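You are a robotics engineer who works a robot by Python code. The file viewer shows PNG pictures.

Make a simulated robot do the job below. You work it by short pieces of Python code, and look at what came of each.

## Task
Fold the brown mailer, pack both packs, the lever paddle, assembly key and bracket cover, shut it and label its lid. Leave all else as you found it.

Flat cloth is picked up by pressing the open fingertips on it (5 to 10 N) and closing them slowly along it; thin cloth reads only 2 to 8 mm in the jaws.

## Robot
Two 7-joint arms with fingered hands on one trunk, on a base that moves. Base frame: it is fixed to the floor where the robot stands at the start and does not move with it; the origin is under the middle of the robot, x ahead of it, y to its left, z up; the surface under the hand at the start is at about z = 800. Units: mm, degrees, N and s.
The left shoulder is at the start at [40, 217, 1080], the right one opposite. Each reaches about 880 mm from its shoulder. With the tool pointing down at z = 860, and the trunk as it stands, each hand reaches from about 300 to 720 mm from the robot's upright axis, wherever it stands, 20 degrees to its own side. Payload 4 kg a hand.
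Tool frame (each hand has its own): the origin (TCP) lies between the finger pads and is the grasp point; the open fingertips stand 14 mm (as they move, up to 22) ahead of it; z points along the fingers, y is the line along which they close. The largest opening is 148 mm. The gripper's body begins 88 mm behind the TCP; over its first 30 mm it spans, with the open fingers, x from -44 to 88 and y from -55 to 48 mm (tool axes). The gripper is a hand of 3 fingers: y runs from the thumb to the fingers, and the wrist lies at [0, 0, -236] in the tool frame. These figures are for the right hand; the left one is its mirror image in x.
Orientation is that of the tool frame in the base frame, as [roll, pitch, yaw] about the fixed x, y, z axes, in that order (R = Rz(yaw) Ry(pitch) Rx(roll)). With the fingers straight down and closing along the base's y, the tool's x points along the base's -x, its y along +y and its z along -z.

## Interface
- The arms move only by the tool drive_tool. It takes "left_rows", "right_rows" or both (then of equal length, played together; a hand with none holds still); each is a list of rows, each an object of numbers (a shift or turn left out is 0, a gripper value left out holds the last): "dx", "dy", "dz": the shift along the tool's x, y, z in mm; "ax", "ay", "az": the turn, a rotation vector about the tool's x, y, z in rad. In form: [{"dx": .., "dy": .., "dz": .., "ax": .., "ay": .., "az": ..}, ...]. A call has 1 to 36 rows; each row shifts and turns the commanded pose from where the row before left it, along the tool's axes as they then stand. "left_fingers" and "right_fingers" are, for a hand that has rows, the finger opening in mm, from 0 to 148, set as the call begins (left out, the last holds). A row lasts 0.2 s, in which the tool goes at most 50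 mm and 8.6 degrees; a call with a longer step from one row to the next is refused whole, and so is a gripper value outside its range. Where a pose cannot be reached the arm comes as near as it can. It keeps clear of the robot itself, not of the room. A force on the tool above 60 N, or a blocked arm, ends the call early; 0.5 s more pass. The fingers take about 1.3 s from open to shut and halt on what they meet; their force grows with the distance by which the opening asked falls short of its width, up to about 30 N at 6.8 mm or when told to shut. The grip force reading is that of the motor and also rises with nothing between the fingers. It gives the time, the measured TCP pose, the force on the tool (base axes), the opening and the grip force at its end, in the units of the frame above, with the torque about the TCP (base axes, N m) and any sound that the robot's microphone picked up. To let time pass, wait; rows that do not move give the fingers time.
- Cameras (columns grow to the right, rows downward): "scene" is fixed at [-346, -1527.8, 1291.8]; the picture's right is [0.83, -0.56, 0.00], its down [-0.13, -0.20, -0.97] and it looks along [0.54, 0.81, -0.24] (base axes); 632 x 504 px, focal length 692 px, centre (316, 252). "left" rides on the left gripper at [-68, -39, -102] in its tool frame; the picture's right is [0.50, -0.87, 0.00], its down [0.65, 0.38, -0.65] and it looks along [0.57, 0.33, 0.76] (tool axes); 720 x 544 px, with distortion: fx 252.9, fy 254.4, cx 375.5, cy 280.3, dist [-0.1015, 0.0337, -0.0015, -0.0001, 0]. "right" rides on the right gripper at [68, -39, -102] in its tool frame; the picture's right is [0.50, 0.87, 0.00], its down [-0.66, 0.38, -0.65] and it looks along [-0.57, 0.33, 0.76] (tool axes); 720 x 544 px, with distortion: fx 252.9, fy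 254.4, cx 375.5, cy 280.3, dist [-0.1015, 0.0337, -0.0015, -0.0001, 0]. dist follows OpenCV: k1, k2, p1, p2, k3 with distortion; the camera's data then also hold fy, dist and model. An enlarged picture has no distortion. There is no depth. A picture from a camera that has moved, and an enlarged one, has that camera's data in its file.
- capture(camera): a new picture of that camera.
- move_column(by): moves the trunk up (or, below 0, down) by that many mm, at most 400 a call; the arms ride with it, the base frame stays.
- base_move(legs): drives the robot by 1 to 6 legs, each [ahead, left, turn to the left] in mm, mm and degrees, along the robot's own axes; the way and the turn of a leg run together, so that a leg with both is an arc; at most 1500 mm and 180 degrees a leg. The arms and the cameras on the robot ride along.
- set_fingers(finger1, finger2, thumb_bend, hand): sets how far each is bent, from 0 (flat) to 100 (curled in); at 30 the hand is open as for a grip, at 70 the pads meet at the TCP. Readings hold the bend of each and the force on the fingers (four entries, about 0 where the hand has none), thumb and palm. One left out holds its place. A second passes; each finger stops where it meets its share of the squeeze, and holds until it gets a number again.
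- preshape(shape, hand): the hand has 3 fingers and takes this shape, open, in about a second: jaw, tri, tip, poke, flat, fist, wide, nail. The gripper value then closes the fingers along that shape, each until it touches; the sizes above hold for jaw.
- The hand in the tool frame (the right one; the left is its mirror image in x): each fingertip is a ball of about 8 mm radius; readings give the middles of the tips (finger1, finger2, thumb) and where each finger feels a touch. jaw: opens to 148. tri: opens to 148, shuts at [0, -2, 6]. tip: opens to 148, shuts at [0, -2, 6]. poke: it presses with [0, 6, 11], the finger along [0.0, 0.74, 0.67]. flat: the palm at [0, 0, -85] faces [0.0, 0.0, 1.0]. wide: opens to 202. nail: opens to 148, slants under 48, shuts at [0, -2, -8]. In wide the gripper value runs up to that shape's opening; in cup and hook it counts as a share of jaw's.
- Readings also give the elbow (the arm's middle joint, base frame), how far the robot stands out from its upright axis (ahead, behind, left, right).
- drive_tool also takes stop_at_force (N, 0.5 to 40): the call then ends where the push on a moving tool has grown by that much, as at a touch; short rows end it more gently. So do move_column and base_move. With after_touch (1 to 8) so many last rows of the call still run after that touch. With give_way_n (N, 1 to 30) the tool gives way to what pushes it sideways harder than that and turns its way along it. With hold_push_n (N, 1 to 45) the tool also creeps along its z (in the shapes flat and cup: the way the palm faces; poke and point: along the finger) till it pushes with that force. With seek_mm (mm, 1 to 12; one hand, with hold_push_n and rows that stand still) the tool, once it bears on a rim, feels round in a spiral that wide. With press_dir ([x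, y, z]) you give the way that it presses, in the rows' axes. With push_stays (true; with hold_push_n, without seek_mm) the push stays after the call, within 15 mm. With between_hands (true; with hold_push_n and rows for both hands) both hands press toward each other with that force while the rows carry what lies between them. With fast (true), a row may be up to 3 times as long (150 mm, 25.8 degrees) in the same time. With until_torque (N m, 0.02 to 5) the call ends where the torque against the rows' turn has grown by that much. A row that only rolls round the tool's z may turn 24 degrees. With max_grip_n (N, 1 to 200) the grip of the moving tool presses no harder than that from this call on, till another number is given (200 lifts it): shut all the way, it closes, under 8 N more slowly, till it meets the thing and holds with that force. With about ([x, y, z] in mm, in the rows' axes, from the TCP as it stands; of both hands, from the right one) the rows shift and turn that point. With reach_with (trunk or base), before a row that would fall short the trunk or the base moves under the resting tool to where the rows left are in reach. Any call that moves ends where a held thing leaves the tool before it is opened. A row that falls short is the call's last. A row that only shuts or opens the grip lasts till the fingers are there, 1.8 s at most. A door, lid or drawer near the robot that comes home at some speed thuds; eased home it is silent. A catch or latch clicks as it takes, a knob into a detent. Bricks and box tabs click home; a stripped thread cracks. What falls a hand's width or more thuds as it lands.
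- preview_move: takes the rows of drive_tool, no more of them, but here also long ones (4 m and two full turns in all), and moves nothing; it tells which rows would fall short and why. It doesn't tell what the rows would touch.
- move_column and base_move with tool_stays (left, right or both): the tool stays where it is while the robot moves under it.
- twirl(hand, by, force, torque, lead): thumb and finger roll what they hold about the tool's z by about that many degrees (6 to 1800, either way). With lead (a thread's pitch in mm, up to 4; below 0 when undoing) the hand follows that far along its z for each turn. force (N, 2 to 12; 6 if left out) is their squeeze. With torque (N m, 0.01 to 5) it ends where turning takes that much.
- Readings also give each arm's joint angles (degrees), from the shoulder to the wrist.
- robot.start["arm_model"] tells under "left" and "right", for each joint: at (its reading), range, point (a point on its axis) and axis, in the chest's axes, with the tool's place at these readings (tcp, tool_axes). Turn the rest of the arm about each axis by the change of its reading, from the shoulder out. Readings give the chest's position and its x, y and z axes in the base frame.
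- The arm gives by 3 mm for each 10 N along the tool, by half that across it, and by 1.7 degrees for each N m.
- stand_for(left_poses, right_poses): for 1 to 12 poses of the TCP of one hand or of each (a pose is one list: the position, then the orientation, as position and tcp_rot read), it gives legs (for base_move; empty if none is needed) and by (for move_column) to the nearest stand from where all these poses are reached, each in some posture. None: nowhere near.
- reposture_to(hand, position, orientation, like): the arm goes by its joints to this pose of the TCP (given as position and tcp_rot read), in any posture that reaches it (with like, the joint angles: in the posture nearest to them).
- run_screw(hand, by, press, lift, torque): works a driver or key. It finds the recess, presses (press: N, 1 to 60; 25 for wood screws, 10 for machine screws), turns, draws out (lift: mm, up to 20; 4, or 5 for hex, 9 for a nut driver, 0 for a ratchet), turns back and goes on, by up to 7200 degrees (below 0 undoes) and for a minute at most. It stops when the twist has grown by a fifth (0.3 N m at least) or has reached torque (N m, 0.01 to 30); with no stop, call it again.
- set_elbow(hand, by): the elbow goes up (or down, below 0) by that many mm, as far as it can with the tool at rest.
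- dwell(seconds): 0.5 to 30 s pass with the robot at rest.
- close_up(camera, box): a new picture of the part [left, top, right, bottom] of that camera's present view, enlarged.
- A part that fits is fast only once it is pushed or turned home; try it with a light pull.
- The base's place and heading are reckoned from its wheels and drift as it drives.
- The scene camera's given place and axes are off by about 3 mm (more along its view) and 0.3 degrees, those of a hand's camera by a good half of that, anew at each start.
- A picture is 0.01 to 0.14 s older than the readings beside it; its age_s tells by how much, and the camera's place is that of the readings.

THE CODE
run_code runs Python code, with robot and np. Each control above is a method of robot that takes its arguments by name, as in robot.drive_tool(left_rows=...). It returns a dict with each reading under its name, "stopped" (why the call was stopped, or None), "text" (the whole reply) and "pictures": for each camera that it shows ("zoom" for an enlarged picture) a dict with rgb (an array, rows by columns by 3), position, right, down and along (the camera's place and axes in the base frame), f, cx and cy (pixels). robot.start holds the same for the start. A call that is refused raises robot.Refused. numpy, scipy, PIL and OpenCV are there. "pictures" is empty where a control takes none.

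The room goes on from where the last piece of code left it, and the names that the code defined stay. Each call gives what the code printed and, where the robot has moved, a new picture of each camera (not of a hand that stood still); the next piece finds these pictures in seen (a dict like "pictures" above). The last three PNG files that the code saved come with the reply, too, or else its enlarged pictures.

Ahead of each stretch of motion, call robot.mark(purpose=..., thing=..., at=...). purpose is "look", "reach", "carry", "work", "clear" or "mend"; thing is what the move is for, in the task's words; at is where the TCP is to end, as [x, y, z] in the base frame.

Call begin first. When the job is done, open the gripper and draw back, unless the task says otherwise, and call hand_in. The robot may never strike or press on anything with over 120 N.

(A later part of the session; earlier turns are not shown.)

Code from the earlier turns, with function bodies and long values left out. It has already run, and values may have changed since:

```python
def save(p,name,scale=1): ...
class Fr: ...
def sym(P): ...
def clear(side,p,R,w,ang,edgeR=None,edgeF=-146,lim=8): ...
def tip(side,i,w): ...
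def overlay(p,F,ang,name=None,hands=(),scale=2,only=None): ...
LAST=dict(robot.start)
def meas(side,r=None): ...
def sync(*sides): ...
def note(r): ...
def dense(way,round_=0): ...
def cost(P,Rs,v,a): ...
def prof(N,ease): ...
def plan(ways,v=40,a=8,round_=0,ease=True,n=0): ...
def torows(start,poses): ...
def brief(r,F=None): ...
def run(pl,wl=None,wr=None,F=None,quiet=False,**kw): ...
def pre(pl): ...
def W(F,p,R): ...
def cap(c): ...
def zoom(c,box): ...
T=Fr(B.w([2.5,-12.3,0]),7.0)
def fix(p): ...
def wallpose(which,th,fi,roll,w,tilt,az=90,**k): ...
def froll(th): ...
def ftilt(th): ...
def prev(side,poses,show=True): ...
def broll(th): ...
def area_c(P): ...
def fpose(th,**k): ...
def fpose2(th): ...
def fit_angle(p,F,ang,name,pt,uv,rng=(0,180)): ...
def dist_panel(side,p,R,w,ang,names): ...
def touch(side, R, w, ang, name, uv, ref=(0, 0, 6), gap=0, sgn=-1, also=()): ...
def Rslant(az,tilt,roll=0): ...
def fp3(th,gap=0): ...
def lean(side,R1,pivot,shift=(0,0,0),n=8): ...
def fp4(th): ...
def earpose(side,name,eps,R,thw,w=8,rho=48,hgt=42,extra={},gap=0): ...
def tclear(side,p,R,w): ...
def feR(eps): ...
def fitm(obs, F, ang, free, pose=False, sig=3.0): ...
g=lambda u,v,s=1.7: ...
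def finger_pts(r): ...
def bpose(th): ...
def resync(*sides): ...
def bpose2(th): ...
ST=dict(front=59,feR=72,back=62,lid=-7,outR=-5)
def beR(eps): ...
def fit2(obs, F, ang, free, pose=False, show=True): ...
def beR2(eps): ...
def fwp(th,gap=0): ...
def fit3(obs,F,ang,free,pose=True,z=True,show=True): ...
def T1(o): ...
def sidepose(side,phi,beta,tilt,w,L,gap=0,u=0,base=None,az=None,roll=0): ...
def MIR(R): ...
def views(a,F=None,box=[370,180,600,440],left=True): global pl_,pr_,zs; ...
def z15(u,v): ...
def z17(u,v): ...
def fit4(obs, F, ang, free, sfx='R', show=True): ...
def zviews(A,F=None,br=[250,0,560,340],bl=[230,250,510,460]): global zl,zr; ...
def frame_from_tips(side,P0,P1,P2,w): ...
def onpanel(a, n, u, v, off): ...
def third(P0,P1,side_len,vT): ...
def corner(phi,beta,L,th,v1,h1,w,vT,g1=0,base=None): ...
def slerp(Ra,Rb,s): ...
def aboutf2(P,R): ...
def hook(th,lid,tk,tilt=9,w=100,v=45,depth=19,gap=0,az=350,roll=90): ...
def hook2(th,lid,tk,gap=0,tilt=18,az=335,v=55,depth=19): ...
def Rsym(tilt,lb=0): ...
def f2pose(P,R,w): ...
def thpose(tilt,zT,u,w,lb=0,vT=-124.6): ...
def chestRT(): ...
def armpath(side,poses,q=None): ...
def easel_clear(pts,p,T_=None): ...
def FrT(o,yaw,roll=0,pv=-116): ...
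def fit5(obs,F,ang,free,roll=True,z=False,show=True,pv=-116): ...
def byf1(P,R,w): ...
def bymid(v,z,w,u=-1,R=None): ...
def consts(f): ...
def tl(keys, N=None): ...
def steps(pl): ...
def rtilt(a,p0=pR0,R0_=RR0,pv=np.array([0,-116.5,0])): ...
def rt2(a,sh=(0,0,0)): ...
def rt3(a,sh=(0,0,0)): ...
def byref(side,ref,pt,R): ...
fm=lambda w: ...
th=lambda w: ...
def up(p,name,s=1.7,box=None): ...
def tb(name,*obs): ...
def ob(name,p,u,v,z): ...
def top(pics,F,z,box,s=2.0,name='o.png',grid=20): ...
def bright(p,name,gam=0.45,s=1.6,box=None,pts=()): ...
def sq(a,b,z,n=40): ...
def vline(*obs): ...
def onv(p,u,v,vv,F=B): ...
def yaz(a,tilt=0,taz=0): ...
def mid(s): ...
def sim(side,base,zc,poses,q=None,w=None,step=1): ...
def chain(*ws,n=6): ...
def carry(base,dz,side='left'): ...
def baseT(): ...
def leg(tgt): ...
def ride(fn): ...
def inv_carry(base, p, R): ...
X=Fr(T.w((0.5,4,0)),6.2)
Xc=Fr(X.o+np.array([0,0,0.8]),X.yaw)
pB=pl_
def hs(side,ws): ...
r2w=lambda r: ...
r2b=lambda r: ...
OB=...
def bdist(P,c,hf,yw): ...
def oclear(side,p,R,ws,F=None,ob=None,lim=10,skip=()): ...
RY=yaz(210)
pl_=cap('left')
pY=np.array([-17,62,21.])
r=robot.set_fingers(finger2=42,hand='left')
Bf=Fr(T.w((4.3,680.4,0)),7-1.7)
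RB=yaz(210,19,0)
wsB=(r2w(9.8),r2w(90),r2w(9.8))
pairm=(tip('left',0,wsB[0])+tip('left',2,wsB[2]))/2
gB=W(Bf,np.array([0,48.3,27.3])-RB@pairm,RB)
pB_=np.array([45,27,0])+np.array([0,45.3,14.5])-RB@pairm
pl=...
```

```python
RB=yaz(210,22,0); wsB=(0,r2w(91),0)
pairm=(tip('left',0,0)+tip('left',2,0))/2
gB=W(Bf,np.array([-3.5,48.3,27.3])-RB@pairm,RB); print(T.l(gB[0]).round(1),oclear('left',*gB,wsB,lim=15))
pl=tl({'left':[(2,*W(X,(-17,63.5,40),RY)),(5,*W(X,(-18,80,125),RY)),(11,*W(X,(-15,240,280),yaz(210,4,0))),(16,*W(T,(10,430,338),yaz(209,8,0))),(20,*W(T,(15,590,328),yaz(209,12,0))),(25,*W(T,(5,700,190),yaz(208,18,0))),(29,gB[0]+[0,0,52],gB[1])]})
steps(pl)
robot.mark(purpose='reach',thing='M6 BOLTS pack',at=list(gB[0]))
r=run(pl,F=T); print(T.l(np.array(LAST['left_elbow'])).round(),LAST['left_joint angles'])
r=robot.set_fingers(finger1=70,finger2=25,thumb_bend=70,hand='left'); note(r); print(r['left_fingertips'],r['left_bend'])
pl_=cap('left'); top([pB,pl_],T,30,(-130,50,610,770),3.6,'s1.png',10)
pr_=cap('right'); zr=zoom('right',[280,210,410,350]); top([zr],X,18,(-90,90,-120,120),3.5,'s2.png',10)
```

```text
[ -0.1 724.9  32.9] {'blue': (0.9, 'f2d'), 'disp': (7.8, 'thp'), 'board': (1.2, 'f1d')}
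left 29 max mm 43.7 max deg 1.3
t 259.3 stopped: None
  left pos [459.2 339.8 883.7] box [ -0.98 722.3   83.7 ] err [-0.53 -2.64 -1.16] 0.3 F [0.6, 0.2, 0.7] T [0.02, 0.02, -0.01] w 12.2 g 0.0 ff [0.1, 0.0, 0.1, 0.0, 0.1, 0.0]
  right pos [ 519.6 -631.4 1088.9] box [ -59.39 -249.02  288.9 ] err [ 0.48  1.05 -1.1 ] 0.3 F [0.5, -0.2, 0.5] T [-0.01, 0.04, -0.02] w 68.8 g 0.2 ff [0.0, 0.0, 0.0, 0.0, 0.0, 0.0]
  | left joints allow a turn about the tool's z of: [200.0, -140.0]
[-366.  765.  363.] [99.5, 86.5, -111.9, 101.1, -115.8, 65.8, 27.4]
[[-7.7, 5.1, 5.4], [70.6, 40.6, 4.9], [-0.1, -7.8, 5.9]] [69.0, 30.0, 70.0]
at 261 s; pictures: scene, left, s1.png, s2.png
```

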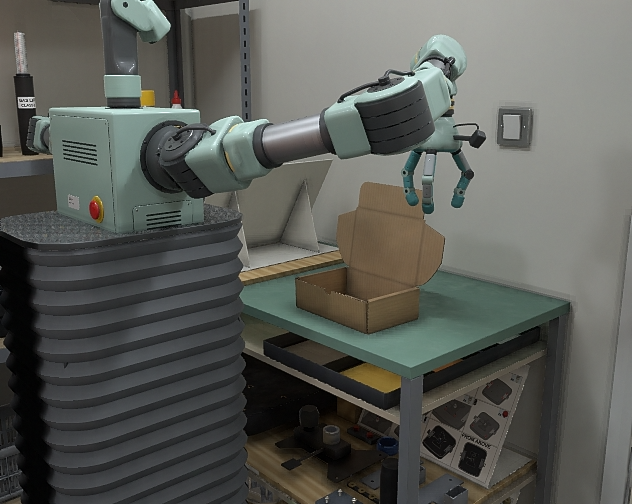

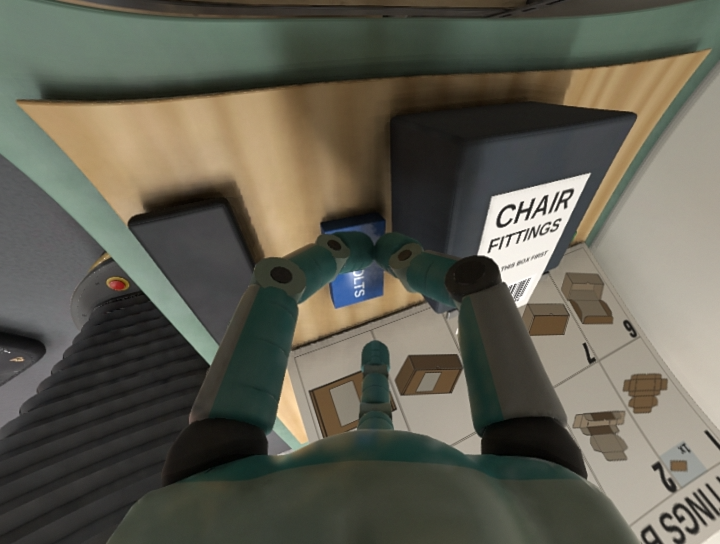

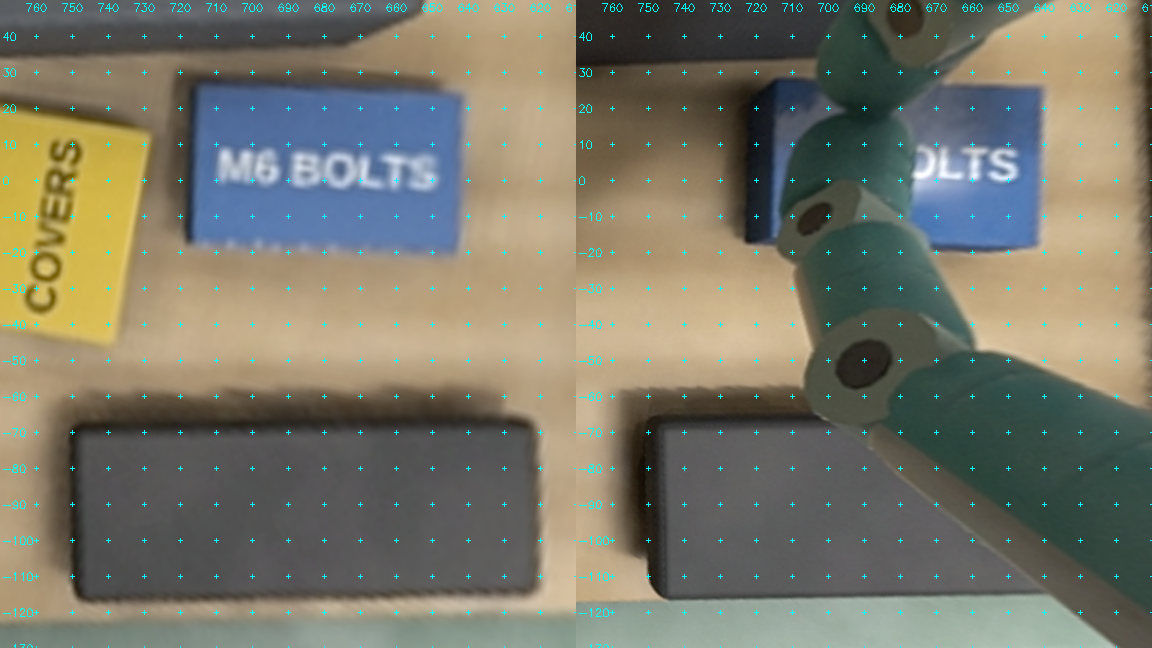

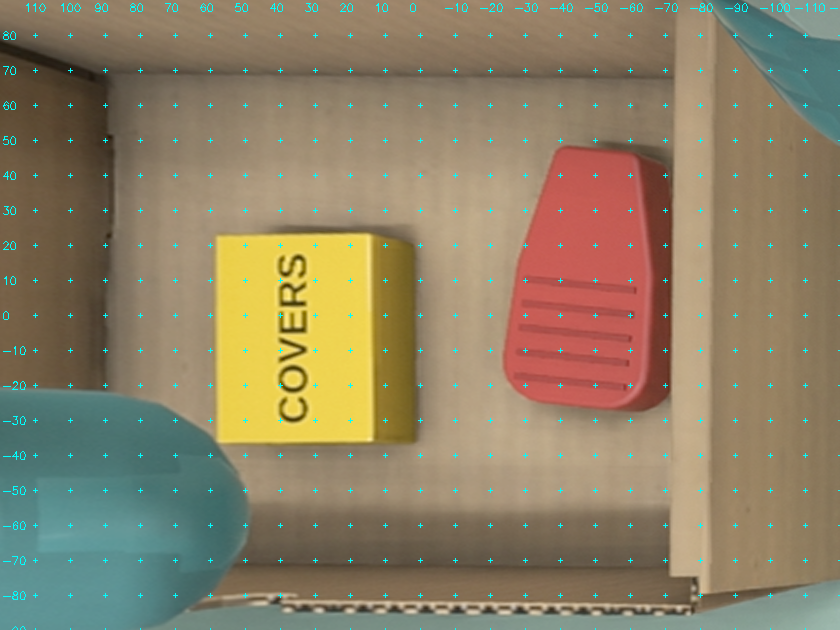

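```python
print(r['text'][:900])
rr=robot.preview_move(left_rows=[{'dx':0}]); print(rr['text'][:400])
import re
m=re.search(r'left fingertips[^:]*: (\[\[.*?\]\])',rr['text']); p,R=meas('left'); print([(R.T@(np.array(t)-p)).round(1) for t in eval(m.group(1))])
```

```text
time_s: 260.6
left_position: [459.3, 339.6, 883.7]
left_tcp_rot: [-160.6, -10.7, -56.4]
left_ft_force: [-0.2, -0.4, 0.0]
left_mean force: [0.01, -0.27, -0.07]
left_ft_torque: [0.01, 0.03, -0.03]
left_grip_width: 0.1
left_grasp_force: 0.0
left_shape: fingers
left_bend: [69.0, 30.0, 70.0]
left_finger forces: [0.0, 0.0, 0.0, 0.0, 0.0, 0.0]
left_fingertips: [[-7.7, 5.1, 5.4], [70.6, 40.6, 4.9], [-0.1, -7.8, 5.9]]
left_joint angles: [99.5, 86.5, -111.9, 101.1, -115.8, 65.8, 27.4]
left_elbow: [91.9, 337.4, 1162.7]
right_position: [519.6, -631.4, 1088.9]
right_tcp_rot: [-179.9, 0.2, -113.2]
right_ft_force: [1.2, -0.3, -0.2]
right_mean force: [0.07, 0.11, -0.13]
right_ft_torque: [-0.01, -0.01, 0.01]
right_grip_width: 68.8
right_grasp_force: 0.1
right_shape: jaw
right_bend: [51.0, 51.0, 52.0]
right_finger forces: [0.1, 0.0, 0.0, 0.0, 0.1, 0.0]
right_fingertips: [[37.4, 21.8, 5.9], [-37.4, 22.0, 6
every row is in reach
left fingertips at the last pose, as now bent (base frame): [[451.0, 345.0, 876.0], [467.0, 260.0, 880.0], [465.0, 346.0, 882.0]]
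[array([-10.4,   5.7,   4.2]), array([68.6, 41.1,  3.3]), array([-2.5, -7.4,  3.9])]
at 261 s; pictures: scene
```

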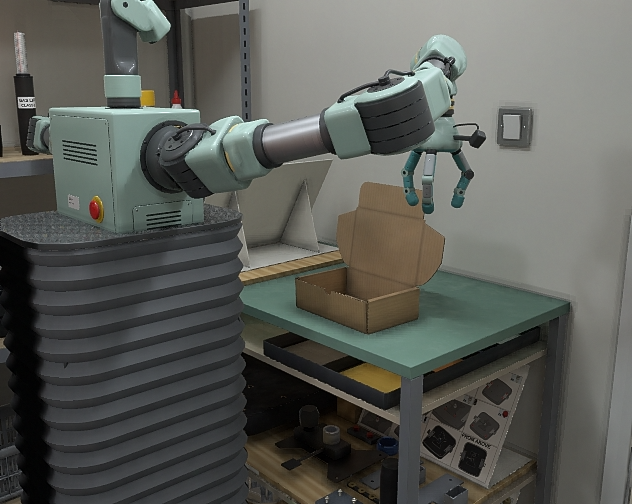

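```python
Bf=Fr(T.w((4.0,678.5,0)),7-1.7); OB['blue']=((4.0,678.5,23.5),(22.3,37.3,8),-1.7)
RB=yaz(240); wsB=(0,r2w(58),r2w(58))
gB=W(Bf,(-25.3,0,32),RB); print(T.l(gB[0]).round(1),oclear('left',*gB,wsB,lim=15))
pl=tl({'left':[(6,gB[0]+[0,0,36],gB[1])]}); steps(pl)
print([oclear('left',p,R,(0,148,0),lim=12) for p,R in pl['left']])
sim('left',baseT(),1165,pl['left']+[gB],step=3)
robot.mark(purpose='reach',thing='M6 BOLTS pack',at=list(gB[0]))
r=run(pl,F=Bf)
r=robot.set_fingers(finger2=43,thumb_bend=43,hand='left'); note(r); print(r['left_fingertips'],r['left_bend'],LAST['left_joint angles'])
pl_=cap('left'); top([pB,pl_],T,30,(-130,50,610,770),3.6,'s1.png',10)
```

```text
[-21.3 679.3  32. ] {'blue': (3.0, 'f1d'), 'cover': (14.2, 'f1m'), 'disp': (12.4, 'thp'), 'board': (2.5, 'f1d')}
left 6 max mm 12.8 max deg 8.9
[{}, {}, {}, {}, {}, {}]
[ -2. 721.  84.] err 0 [  99.   85. -112.   99. -115.   68.   29.] elbow [-354.  760.  365.] easel 145 rack 23
[-16. 691.  72.] err 0 [  99.   77. -113.   96. -116.   84.   46.] elbow [-304.  748.  373.] easel 114 rack 35
[-21. 679.  32.] err 0 [  94.   72. -114.   92. -113.   83.   54.] elbow [-277.  738.  364.] easel 85 rack 45
[-21. 679.  32.] err 0 [  94.   72. -114.   92. -113.   83.   54.] elbow [-277.  738.  364.] easel 85 rack 45
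  min easel 85 min rack 23 max err 0
Traceback (most recent call last):
  File "code183", line 8, in <module>
    r=run(pl,F=Bf)
Refused: row 3 steps farther than a row can; nothing moved
at 261 s; pictures: scene
```

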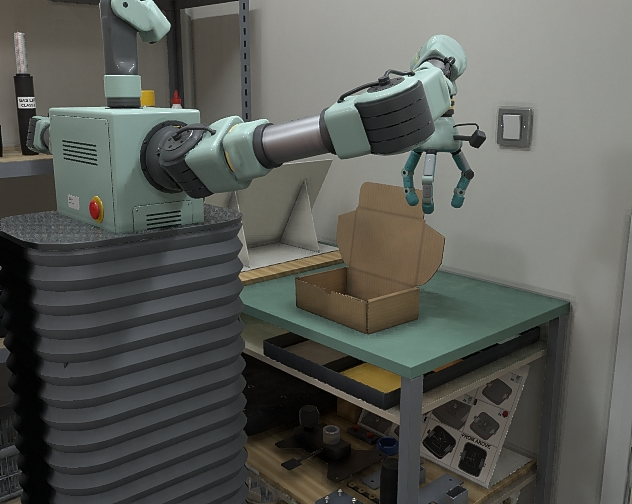

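```python
pl=tl({'left':[(7,gB[0]+[0,0,36],gB[1])]}); steps(pl)
r=run(pl,F=Bf)
r=robot.set_fingers(finger2=43,thumb_bend=43,hand='left'); note(r); print(r['left_fingertips'],r['left_bend'],LAST['left_joint angles'])
pl_=cap('left'); top([pB,pl_],T,30,(-130,50,610,770),3.6,'s1.png',10)
```

```text
left 7 max mm 11.3 max deg 7.9
t 262.4 stopped: None
  left pos [441.7 294.2 870. ] box [-27.92  -0.16  70.  ] err [-2.59 -0.4   2.  ] 0.3 F [0.2, -1.0, 0.4] T [-0.03, 0.01, 0.01] w 0.1 g 0.1 ff [0.0, 0.0, 0.0, 0.0, 0.0, 0.1]
  right pos [ 519.6 -631.6 1088.8] box [ -35.87 -929.19  288.8 ] err [ 0.48  0.85 -1.2 ] 0.3 F [-0.2, 0.5, -0.3] T [-0.02, 0.06, 0.01] w 68.8 g 0.0 ff [0.0, 0.0, 0.0, 0.0, 0.0, 0.0]
  | left joints allow a turn about the tool's z of: [220.0, -120.0]
[[-7.0, 3.6, 6.2], [54.8, 32.3, 7.1], [0.0, -53.3, 6.8]] [70.0, 40.0, 46.0] [103.4, 73.9, -118.6, 96.3, -114.1, 87.9, 53.7]
at 264 s; pictures: scene, left, s1.png
```

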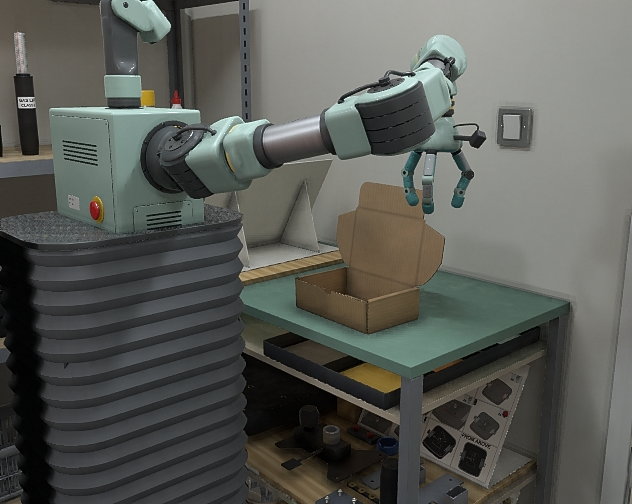

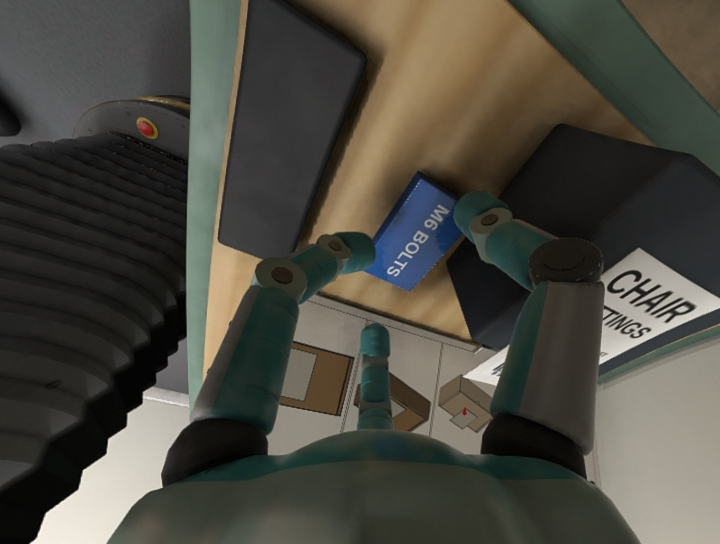

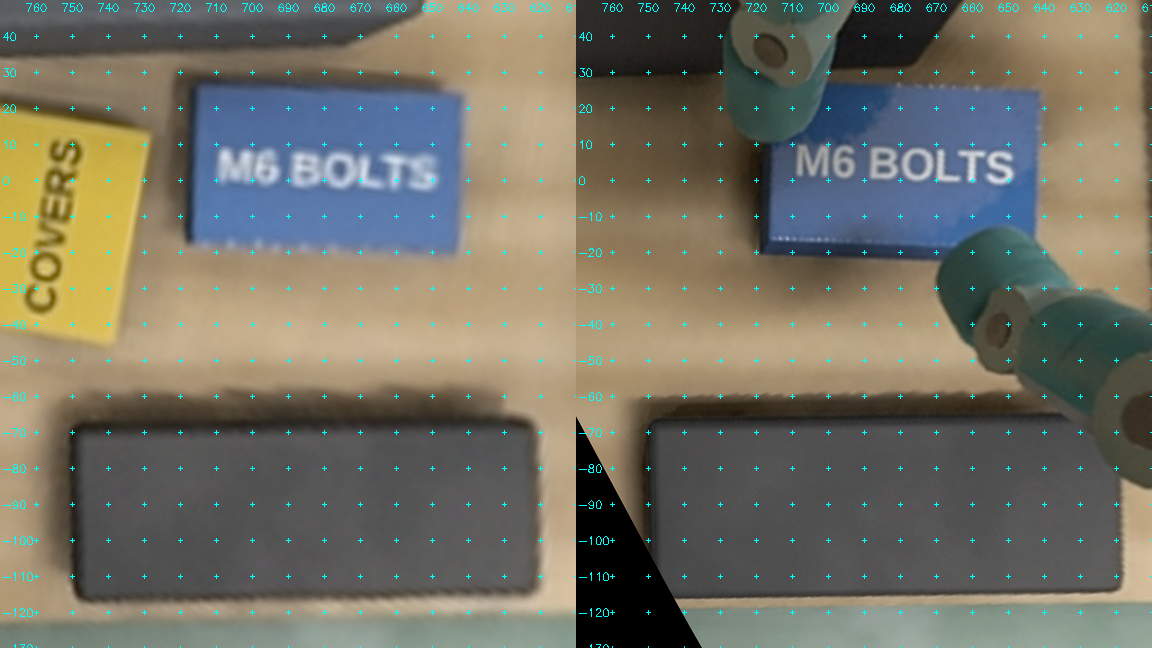

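```python
gB=W(Bf,(-23.3,0.3,31),RB)
r=run(tl({'left':[(2,gB[0]+[0,0,19],gB[1]),(5,*gB)]}),F=Bf,max_grip_n=22); print(r['left_fingertips'],r['left_bend'])
if max(r['left_finger forces'])<0.6 and np.linalg.norm(r['left_ft_force'])<3:
    r=robot.set_fingers(finger2=53,thumb_bend=53,hand='left'); note(r); brief(r,Bf); print(r['left_fingertips'],r['left_bend'])
    p,R=meas('left'); print([Bf.l(p+R@np.array(t)).round(1) for t in r['left_fingertips']])
save(cap('left'),'s1.png')
```

```text
t 265.3 stopped: None
  left pos [443.7 294.7 830.3] box [-25.88   0.16  30.3 ] err [-2.55 -0.38 -0.7 ] 0.3 F [-0.5, 0.5, 0.8] T [0.02, -0.02, -0.01] w 47.3 g 0.1 ff [0.1, 0.1, 0.0, 0.1, 0.0, 0.0]
  right pos [ 519.6 -631.6 1088.8] box [ -35.87 -929.19  288.8 ] err [ 0.48  0.85 -1.2 ] 0.3 F [-0.4, 0.0, -0.7] T [0.0, 0.0, 0.0] w 68.8 g 0.0 ff [0.0, 0.1, 0.0, 0.1, 0.0, 0.1]
  | left joints allow a turn about the tool's z of: [230.0, -120.0]
[[-7.0, 3.6, 6.2], [49.8, 29.3, 5.6], [0.2, -58.7, 6.0]] [70.0, 43.0, 44.0]
t 266.3 stopped: None
  left pos [443.5 294.8 830.7] box [-26.07   0.28  30.7 ] err [-2.75 -0.28 -0.3 ] 0.2 F [-0.5, 0.2, 1.9] T [-0.06, -0.07, 0.01] w 27.9 g 14.6 ff [2.1, 12.8, 0.1, 0.0, 14.5, 0.1]
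  right pos [ 519.6 -631.5 1088.8] box [ -35.86 -929.09  288.8 ] err [ 0.48  0.95 -1.2 ] 0.3 F [0.0, 0.8, -0.3] T [0.01, -0.01, -0.01] w 68.8 g 0.0 ff [0.0, 0.1, 0.0, 0.0, 0.0, 0.0]
  | left_touch: [[-2.7, 1.1, 5.4], [44.2, 30.7, 5.7], [3.3, -33.1, 6.4]]
[[-7.1, 5.8, 6.4], [47.4, 34.9, 5.9], [0.5, -36.6, 4.8]] [69.0, 43.0, 54.0]
[array([-35.1,  -1.2,  24.3]), array([ -2.5, -53.6,  24.7]), array([-7.3, 31.7, 26. ])]
at 266 s; pictures: scene, left, s1.png
```

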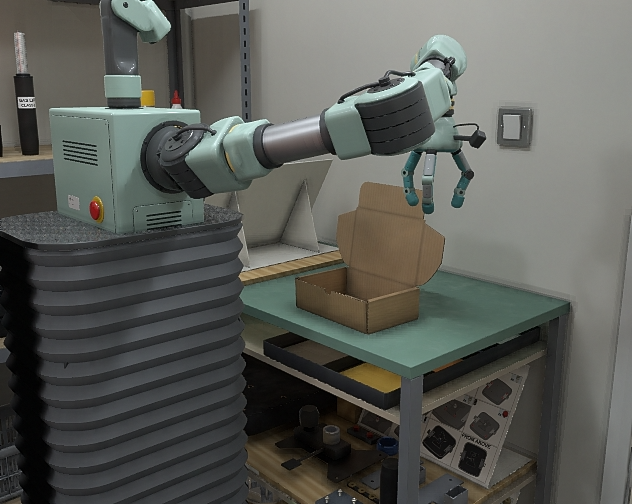

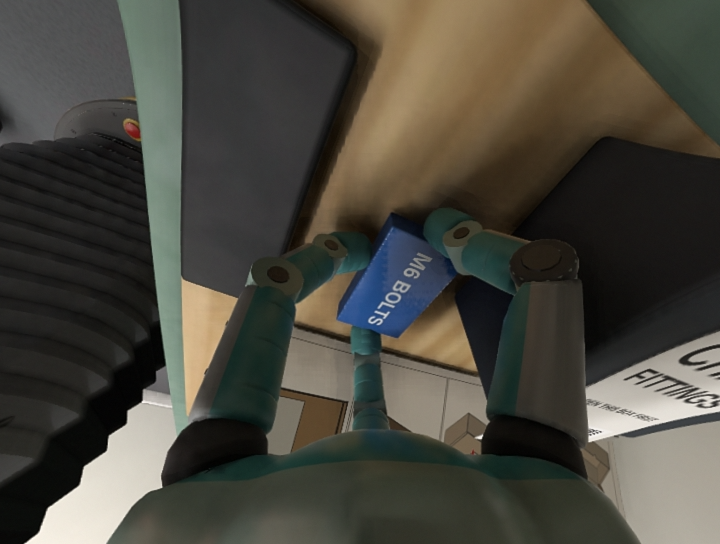

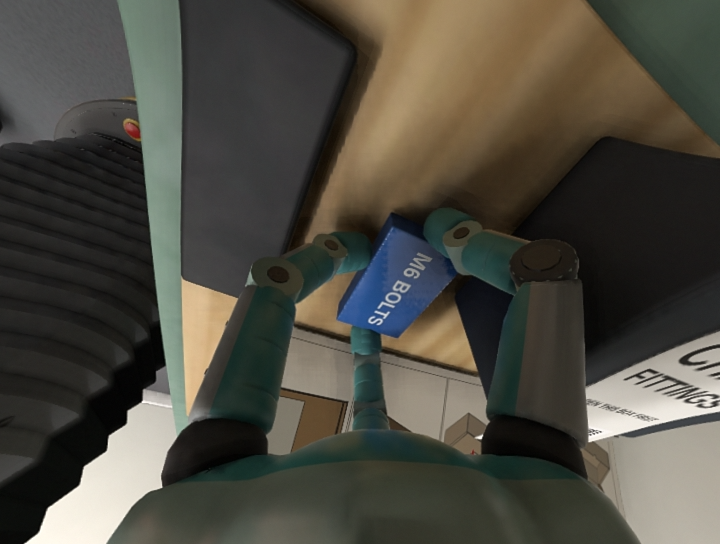

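```python
z1=zoom('left',[310,190,490,360]); bright(z1,'s1.png',0.6,1.5)
z0=zoom('left',[310,190,490,360]); top([z0],Bf,30,(-50,50,-70,50),6,'s2.png',10)
```

```text
at 266 s; pictures: s1.png, s2.png
```

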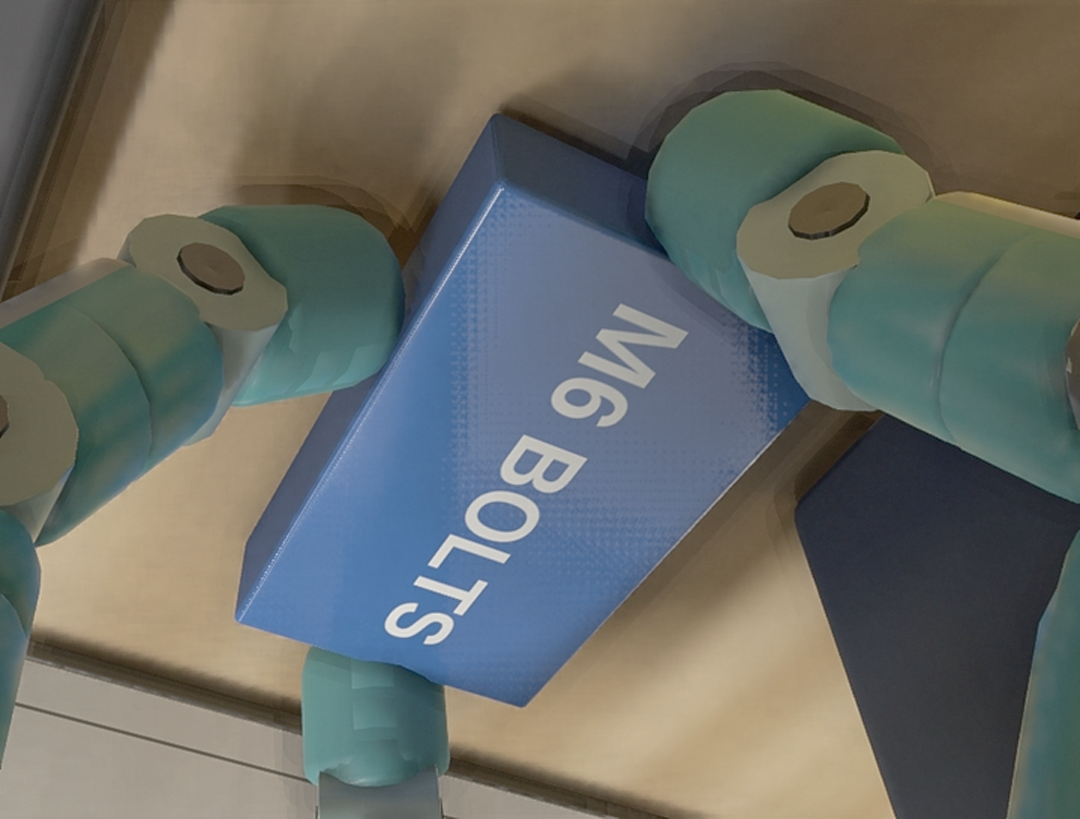

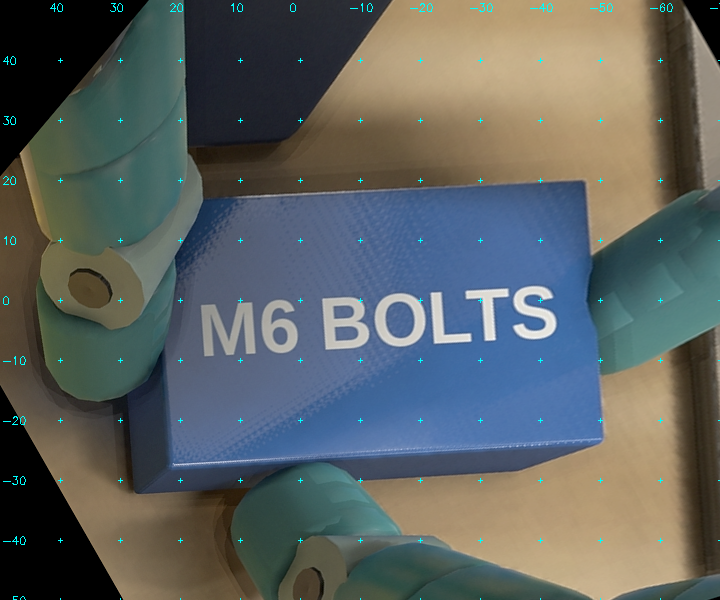

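```python
RBx=yaz(240-3.2); pBx=np.array([26.5,36.5,18.])
wsH=(0,r2w(59),r2w(37))
def bclear(p,R,ws,lim=10):
    S,N=hs('left',ws); P=np.array(p)+S[:,:3]@R.T; out={}
    for k,(c,hf,yw) in BOXOB.items():
        d=bdist(P,c,hf,yw)-S[:,3]; i=d.argmin()
        if d[i]<lim: out[k]=(round(float(d[i]),1),N[i])
    return out
BOXOB={'back':((77,0,34),(4.4,112,34),0),'lid':((82,0,130),(3,163,70),0),'front':((-79,0,34),(4,112,34),0),'L':((0,112,34),(75,5,35),0),'R':((0,-112,34),(75,5,35),0),
       'yellow':((-7,36,10.5),(30,22.3,8),0),'paddle':((10,-47,10),(37,19,7),-6)}
print(bclear(pBx,RBx,(148,r2w(62),r2w(42))))
pl=tl({'left':[(3,*W(T,(-26,680,85),T.R.T@gB[1])),(7,*W(T,(-24,660,205),yaz(238))),(11,*W(T,(-5,575,328),yaz(238))),(15,*W(T,(0,425,338),yaz(237))),(20,*W(X,(-5,240,280),RBx)),(26,*W(X,(14,65,130),RBx)),(30,*W(X,pBx+[-2,0,38],RBx))]})
steps(pl); pre(pl)
print([ (i,c) for i,(p,R) in enumerate(pl['left']) for c in [oclear('left',p,R,wsH,lim=14,skip=('blue','board'))] if c])
print([ (i,c) for i,(p,R) in enumerate(pl['left']) for c in [clear('left',X.l(p),X.R.T@R,100,ST,lim=12)] if c])
sim('left',baseT(),1165,pl['left']+[W(X,pBx,RBx)],step=6)
```

```text
{'back': (1.3, 'thp'), 'lid': (4.6, 'body'), 'L': (7.8, 'thp'), 'yellow': (9.6, 'f1d'), 'paddle': (5.8, 'f2d')}
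left 30 max mm 44.2 max deg 0.3
30 rows; preview: every row is in reach
left fingertips at the last pose, as now bent (base frame): [[557.0, -337.0, 850.0], [593.0, -388.0, 850.0], [583.0, -303.0, 851.0]]
[]
[(27, {'beL': (11.3, 'thd'), 'spL': (6.5, 'thd'), 'inL': (6.5, 'thd')}), (28, {'back': (10.6, 'thd'), 'lid': (9.5, 'thp'), 'spL': (10.3, 'thd'), 'inL': (10.3, 'thd'), 'dustL': (10.8, 'thp')}), (29, {'back': (8.8, 'thm'), 'lid': (7.2, 'thp'), 'spL': (11.6, 'thm'), 'inL': (11.6, 'thm'), 'dustL': (9.7, 'thp')})]
[-21. 680.  40.] err 0 [  98.   72. -118.   92. -112.   82.   54.] elbow [-277.  738.  372.] easel 89 rack 45
[-24. 660. 205.] err 0 [ 121.   72. -117.   97. -117.  112.   44.] elbow [-292.  739.  426.] easel 153 rack 44
[ -1. 505. 335.] err 0 [ 127.   53. -107.   97. -110.  125.   57.] elbow [-216.  671.  508.] easel 121 rack 112
[ -2. 278. 296.] err 0 [ 113.   27.  -93.  100. -106.  115.   92.] elbow [-104.  536.  501.] easel 158 rack 247
[ 12.  85. 154.] err 0 [  97.   -2.  -95.   81. -115.  103.  106.] elbow [-55. 356. 407.] easel 90 rack 391
[28. 40. 18.] err 0 [  82.  -12. -101.   63. -120.   93.  104.] elbow [-69. 295. 313.] easel 85 rack 391
[28. 40. 18.] err 0 [  82.  -12. -101.   63. -120.   93.  104.] elbow [-69. 295. 313.] easel 85 rack 391
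  min easel 85 min rack 40 max err 0
at 266 s; pictures: scene
```

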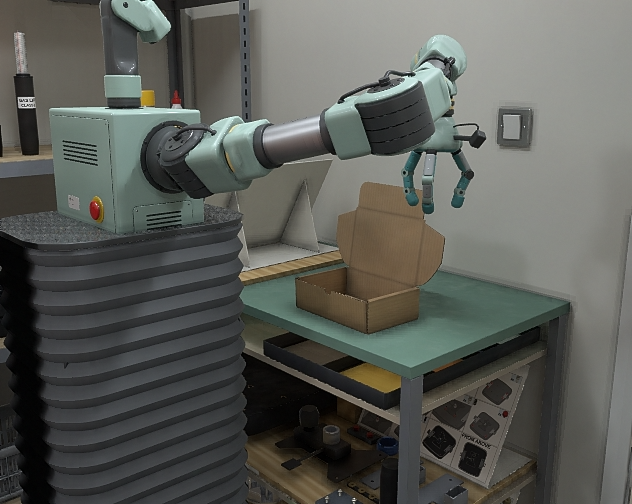

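```python
pl=tl({'left':[(3,*W(T,(-26,680,85),T.R.T@gB[1])),(7,*W(T,(-24,660,205),yaz(238))),(11,*W(T,(-5,575,328),yaz(238))),(15,*W(T,(0,425,338),yaz(237))),(20,*W(X,(-5,240,280),RBx)),(26,*W(X,(14,60,130),RBx)),(31,*W(X,pBx+[0,0,24],RBx))]})
steps(pl)
robot.mark(purpose='carry',thing='M6 BOLTS pack',at=list(X.w(pBx)))
r=run(pl,F=X); print(r['left_fingertips'])
pl_=cap('left'); overlay(pl_,Xc,ST,'a_left.png',scale=1.7)
zr=zoom('right',[280,210,410,350]); save(zr,'s1.png')
top([pl_],X,19,(-90,90,-120,120),3.5,'s2.png',10)
```

```text
left 31 max mm 45.8 max deg 0.3
t 273.5 stopped: None
  left pos [ 569.2 -335.3  841.7] box [24.94 35.18 41.7 ] err [-1.41 -1.48 -0.3 ] 0.1 F [0.4, -0.1, -0.8] T [0.01, -0.02, 0.01] w 25.6 g 14.1 ff [1.9, 12.6, 0.0, 0.0, 13.6, 0.0]
  right pos [ 520.7 -633.9 1088.5] box [ -55.53 -256.44  288.5 ] err [ 1.58 -1.45 -1.5 ] 0.4 F [-0.1, 0.3, 0.3] T [-0.01, 0.03, -0.01] w 68.8 g 0.1 ff [0.0, 0.1, 0.0, 0.0, 0.0, 0.0]
  | left_touch: [[-4.1, 2.0, 5.9], [45.7, 31.6, 5.9], [2.9, -29.8, 5.7]]
  | left joints allow a turn about the tool's z of: [280.0, -70.0]
[[-7.1, 5.8, 6.4], [48.3, 35.5, 6.1], [0.0, -33.4, 4.7]]
at 274 s; pictures: scene, left, a_left.png, s1.png, s2.png
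```

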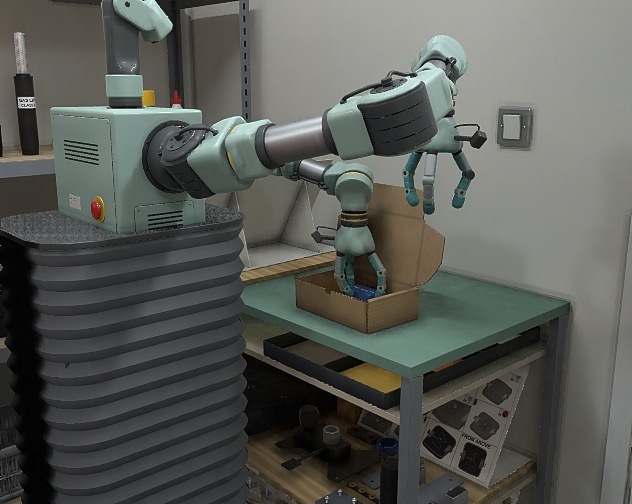

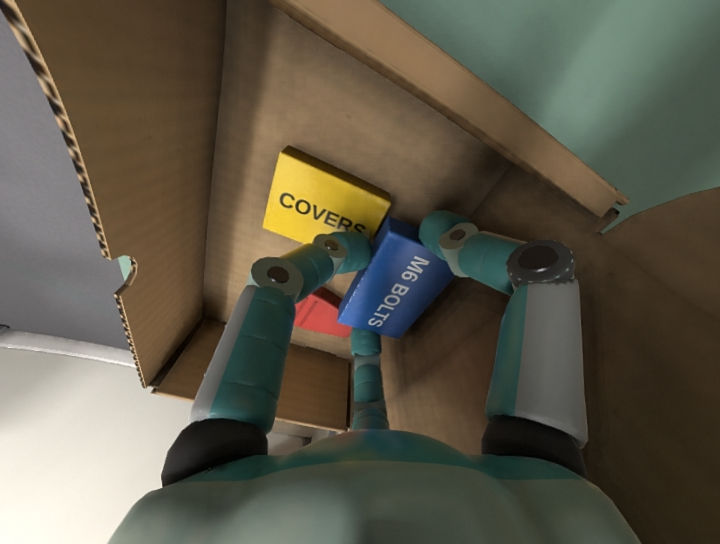

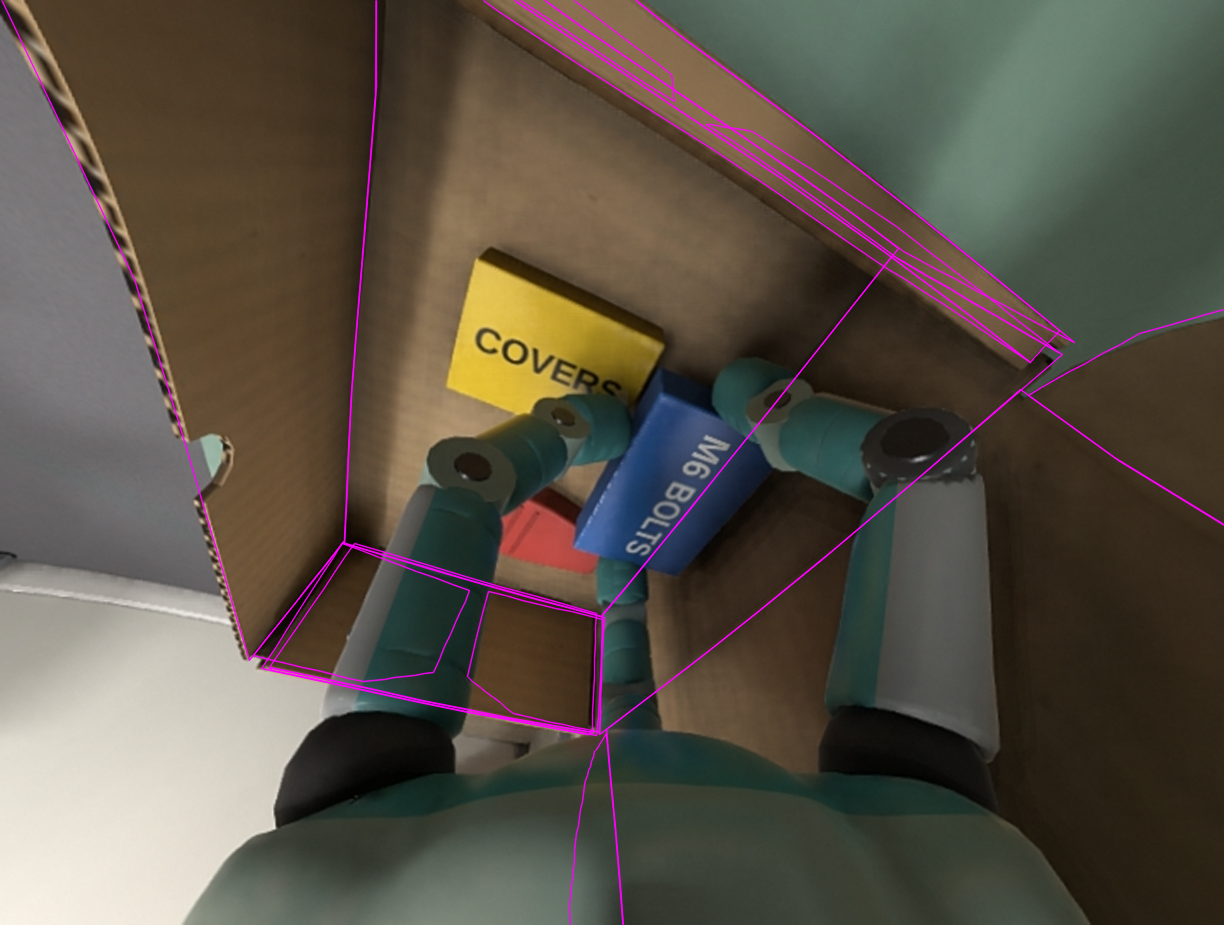

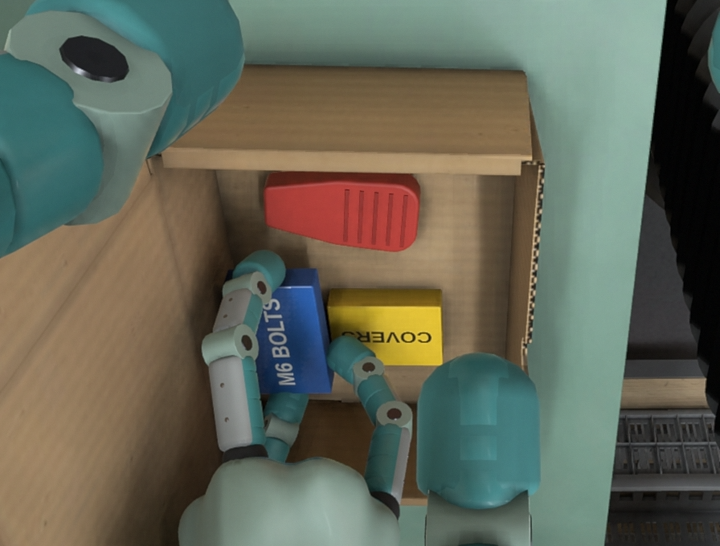

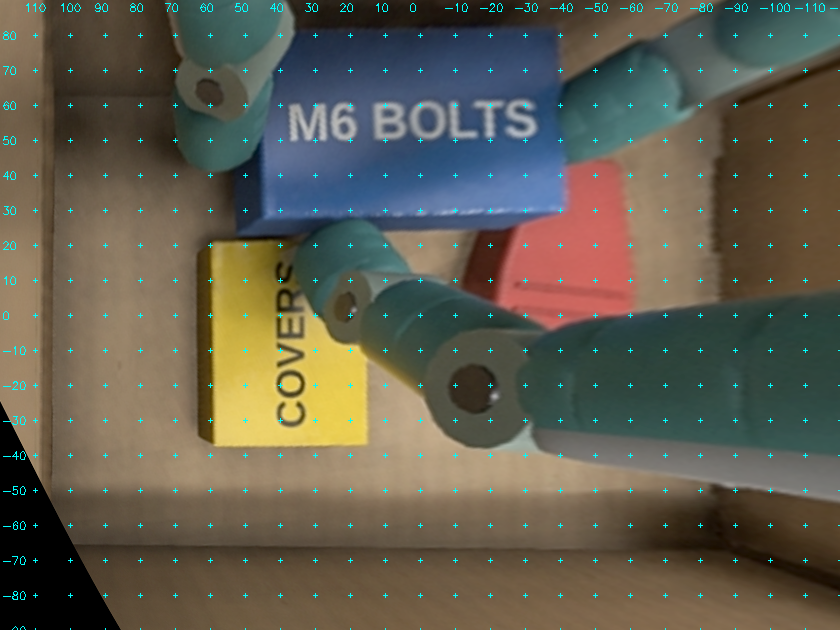

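```python
r=robot.set_fingers(finger1=30,hand='left'); note(r); print(r['left_fingertips'],r['left_finger forces'])
pBx=np.array([30.2,37.5,18.5])
r=run(tl({'left':[(3,*W(X,pBx+[0,0,21],RBx))]}),F=X); print(r['left_fingertips'])
save(cap('left'),'s1.png'); zr=zoom('right',[280,210,410,350]); save(zr,'s2.png')
```

```text
[[-45.2, 27.3, 12.9], [38.3, 28.2, 6.5], [-0.2, -48.1, 6.1]] [0.1, 10.3, 0.0, 0.0, 10.3, 0.0]
t 275.6 stopped: None
  left pos [ 571.7 -334.7  839.1] box [27.49 35.5  39.1 ] err [-2.48 -2.28 -0.4 ] 0.2 F [-0.6, -0.1, -0.1] T [-0.01, 0.0, -0.01] w 77.3 g 10.4 ff [0.1, 10.4, 0.0, 0.1, 10.3, 0.0]
  right pos [ 520.6 -634.  1088.5] box [ -55.64 -256.53  288.5 ] err [ 1.48 -1.55 -1.5 ] 0.4 F [-0.9, -0.2, -0.7] T [0.01, 0.02, -0.02] w 68.8 g 0.0 ff [0.0, 0.0, 0.1, 0.0, 0.0, 0.0]
  | left_touch: [-, [35.6, 23.7, 6.6], [2.2, -44.1, 5.5]]
  | left joints allow a turn about the tool's z of: [280.0, -70.0]
[[-49.0, 28.9, 13.1], [37.7, 27.7, 7.0], [-0.4, -48.4, 6.5]]
at 276 s; pictures: scene, left, s1.png, s2.png
```

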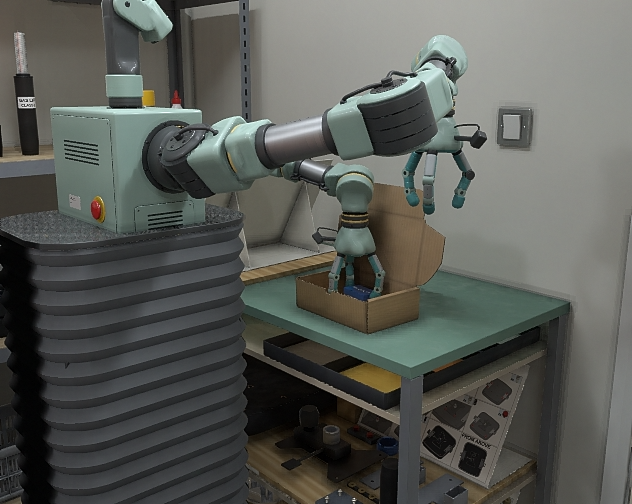

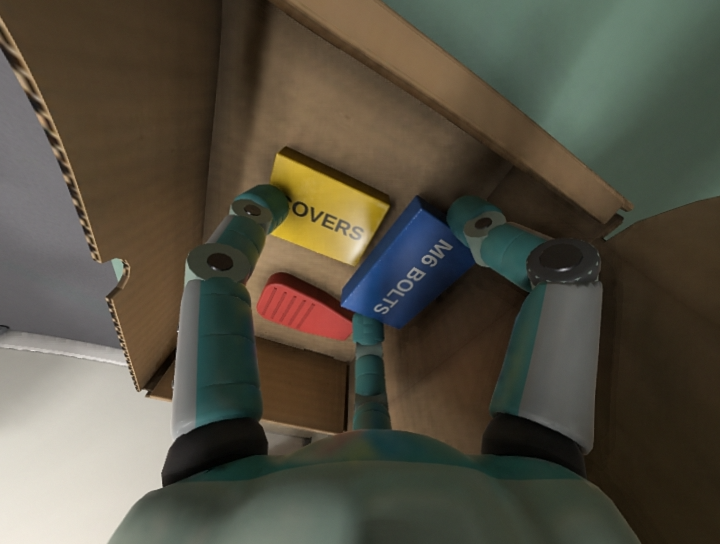

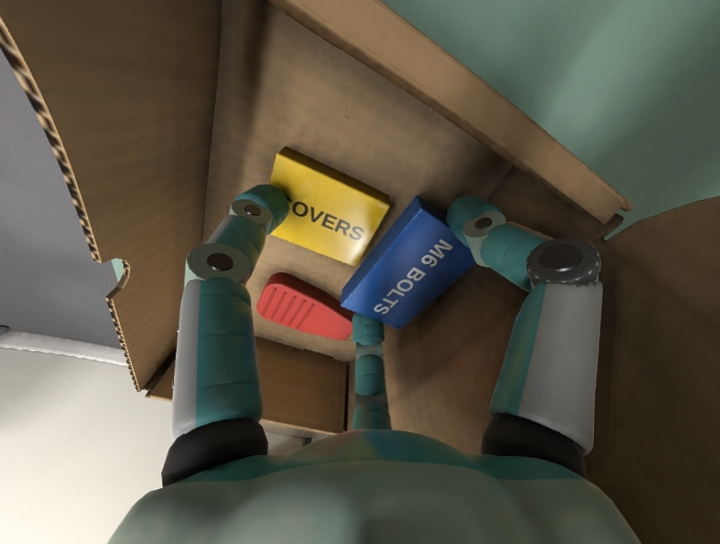

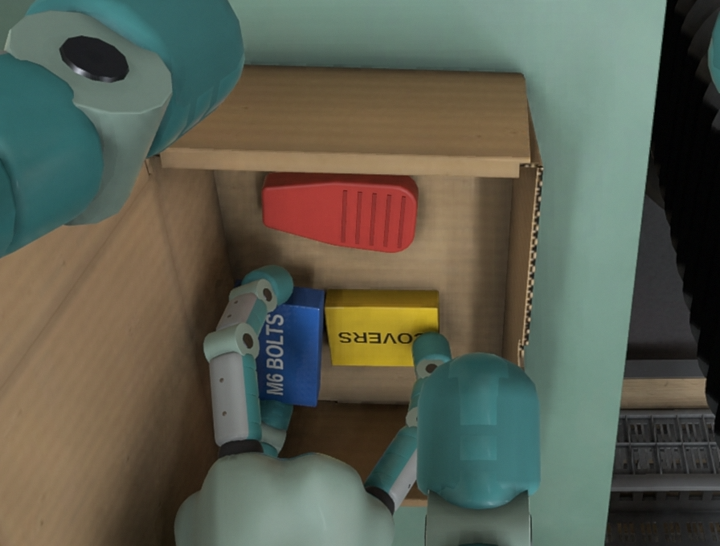

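```python
print(LAST['left_bend'],LAST['left_shape'],LAST['left_fingertips'])
p,R=meas('left'); print([X.l(p+R@np.array(t)).round(1) for t in LAST['left_fingertips']])
pl_=cap('left'); z0=zoom('left',[230,130,500,360]); top([z0],X,38.5,(-60,90,-40,100),5,'s2.png',10); top([z0],X,19,(-60,90,-40,100),5,'s1.png',10)
```

```text
[42.0, 49.0, 48.0] fingers [[-49.0, 28.9, 13.1], [37.7, 27.7, 7.0], [-0.4, -48.4, 6.5]]
[array([-29.3,  38.4,  26. ]), array([43.7, -8.4, 32.1]), array([53.8, 76.1, 32.6])]
at 276 s; pictures: s2.png, s1.png
```

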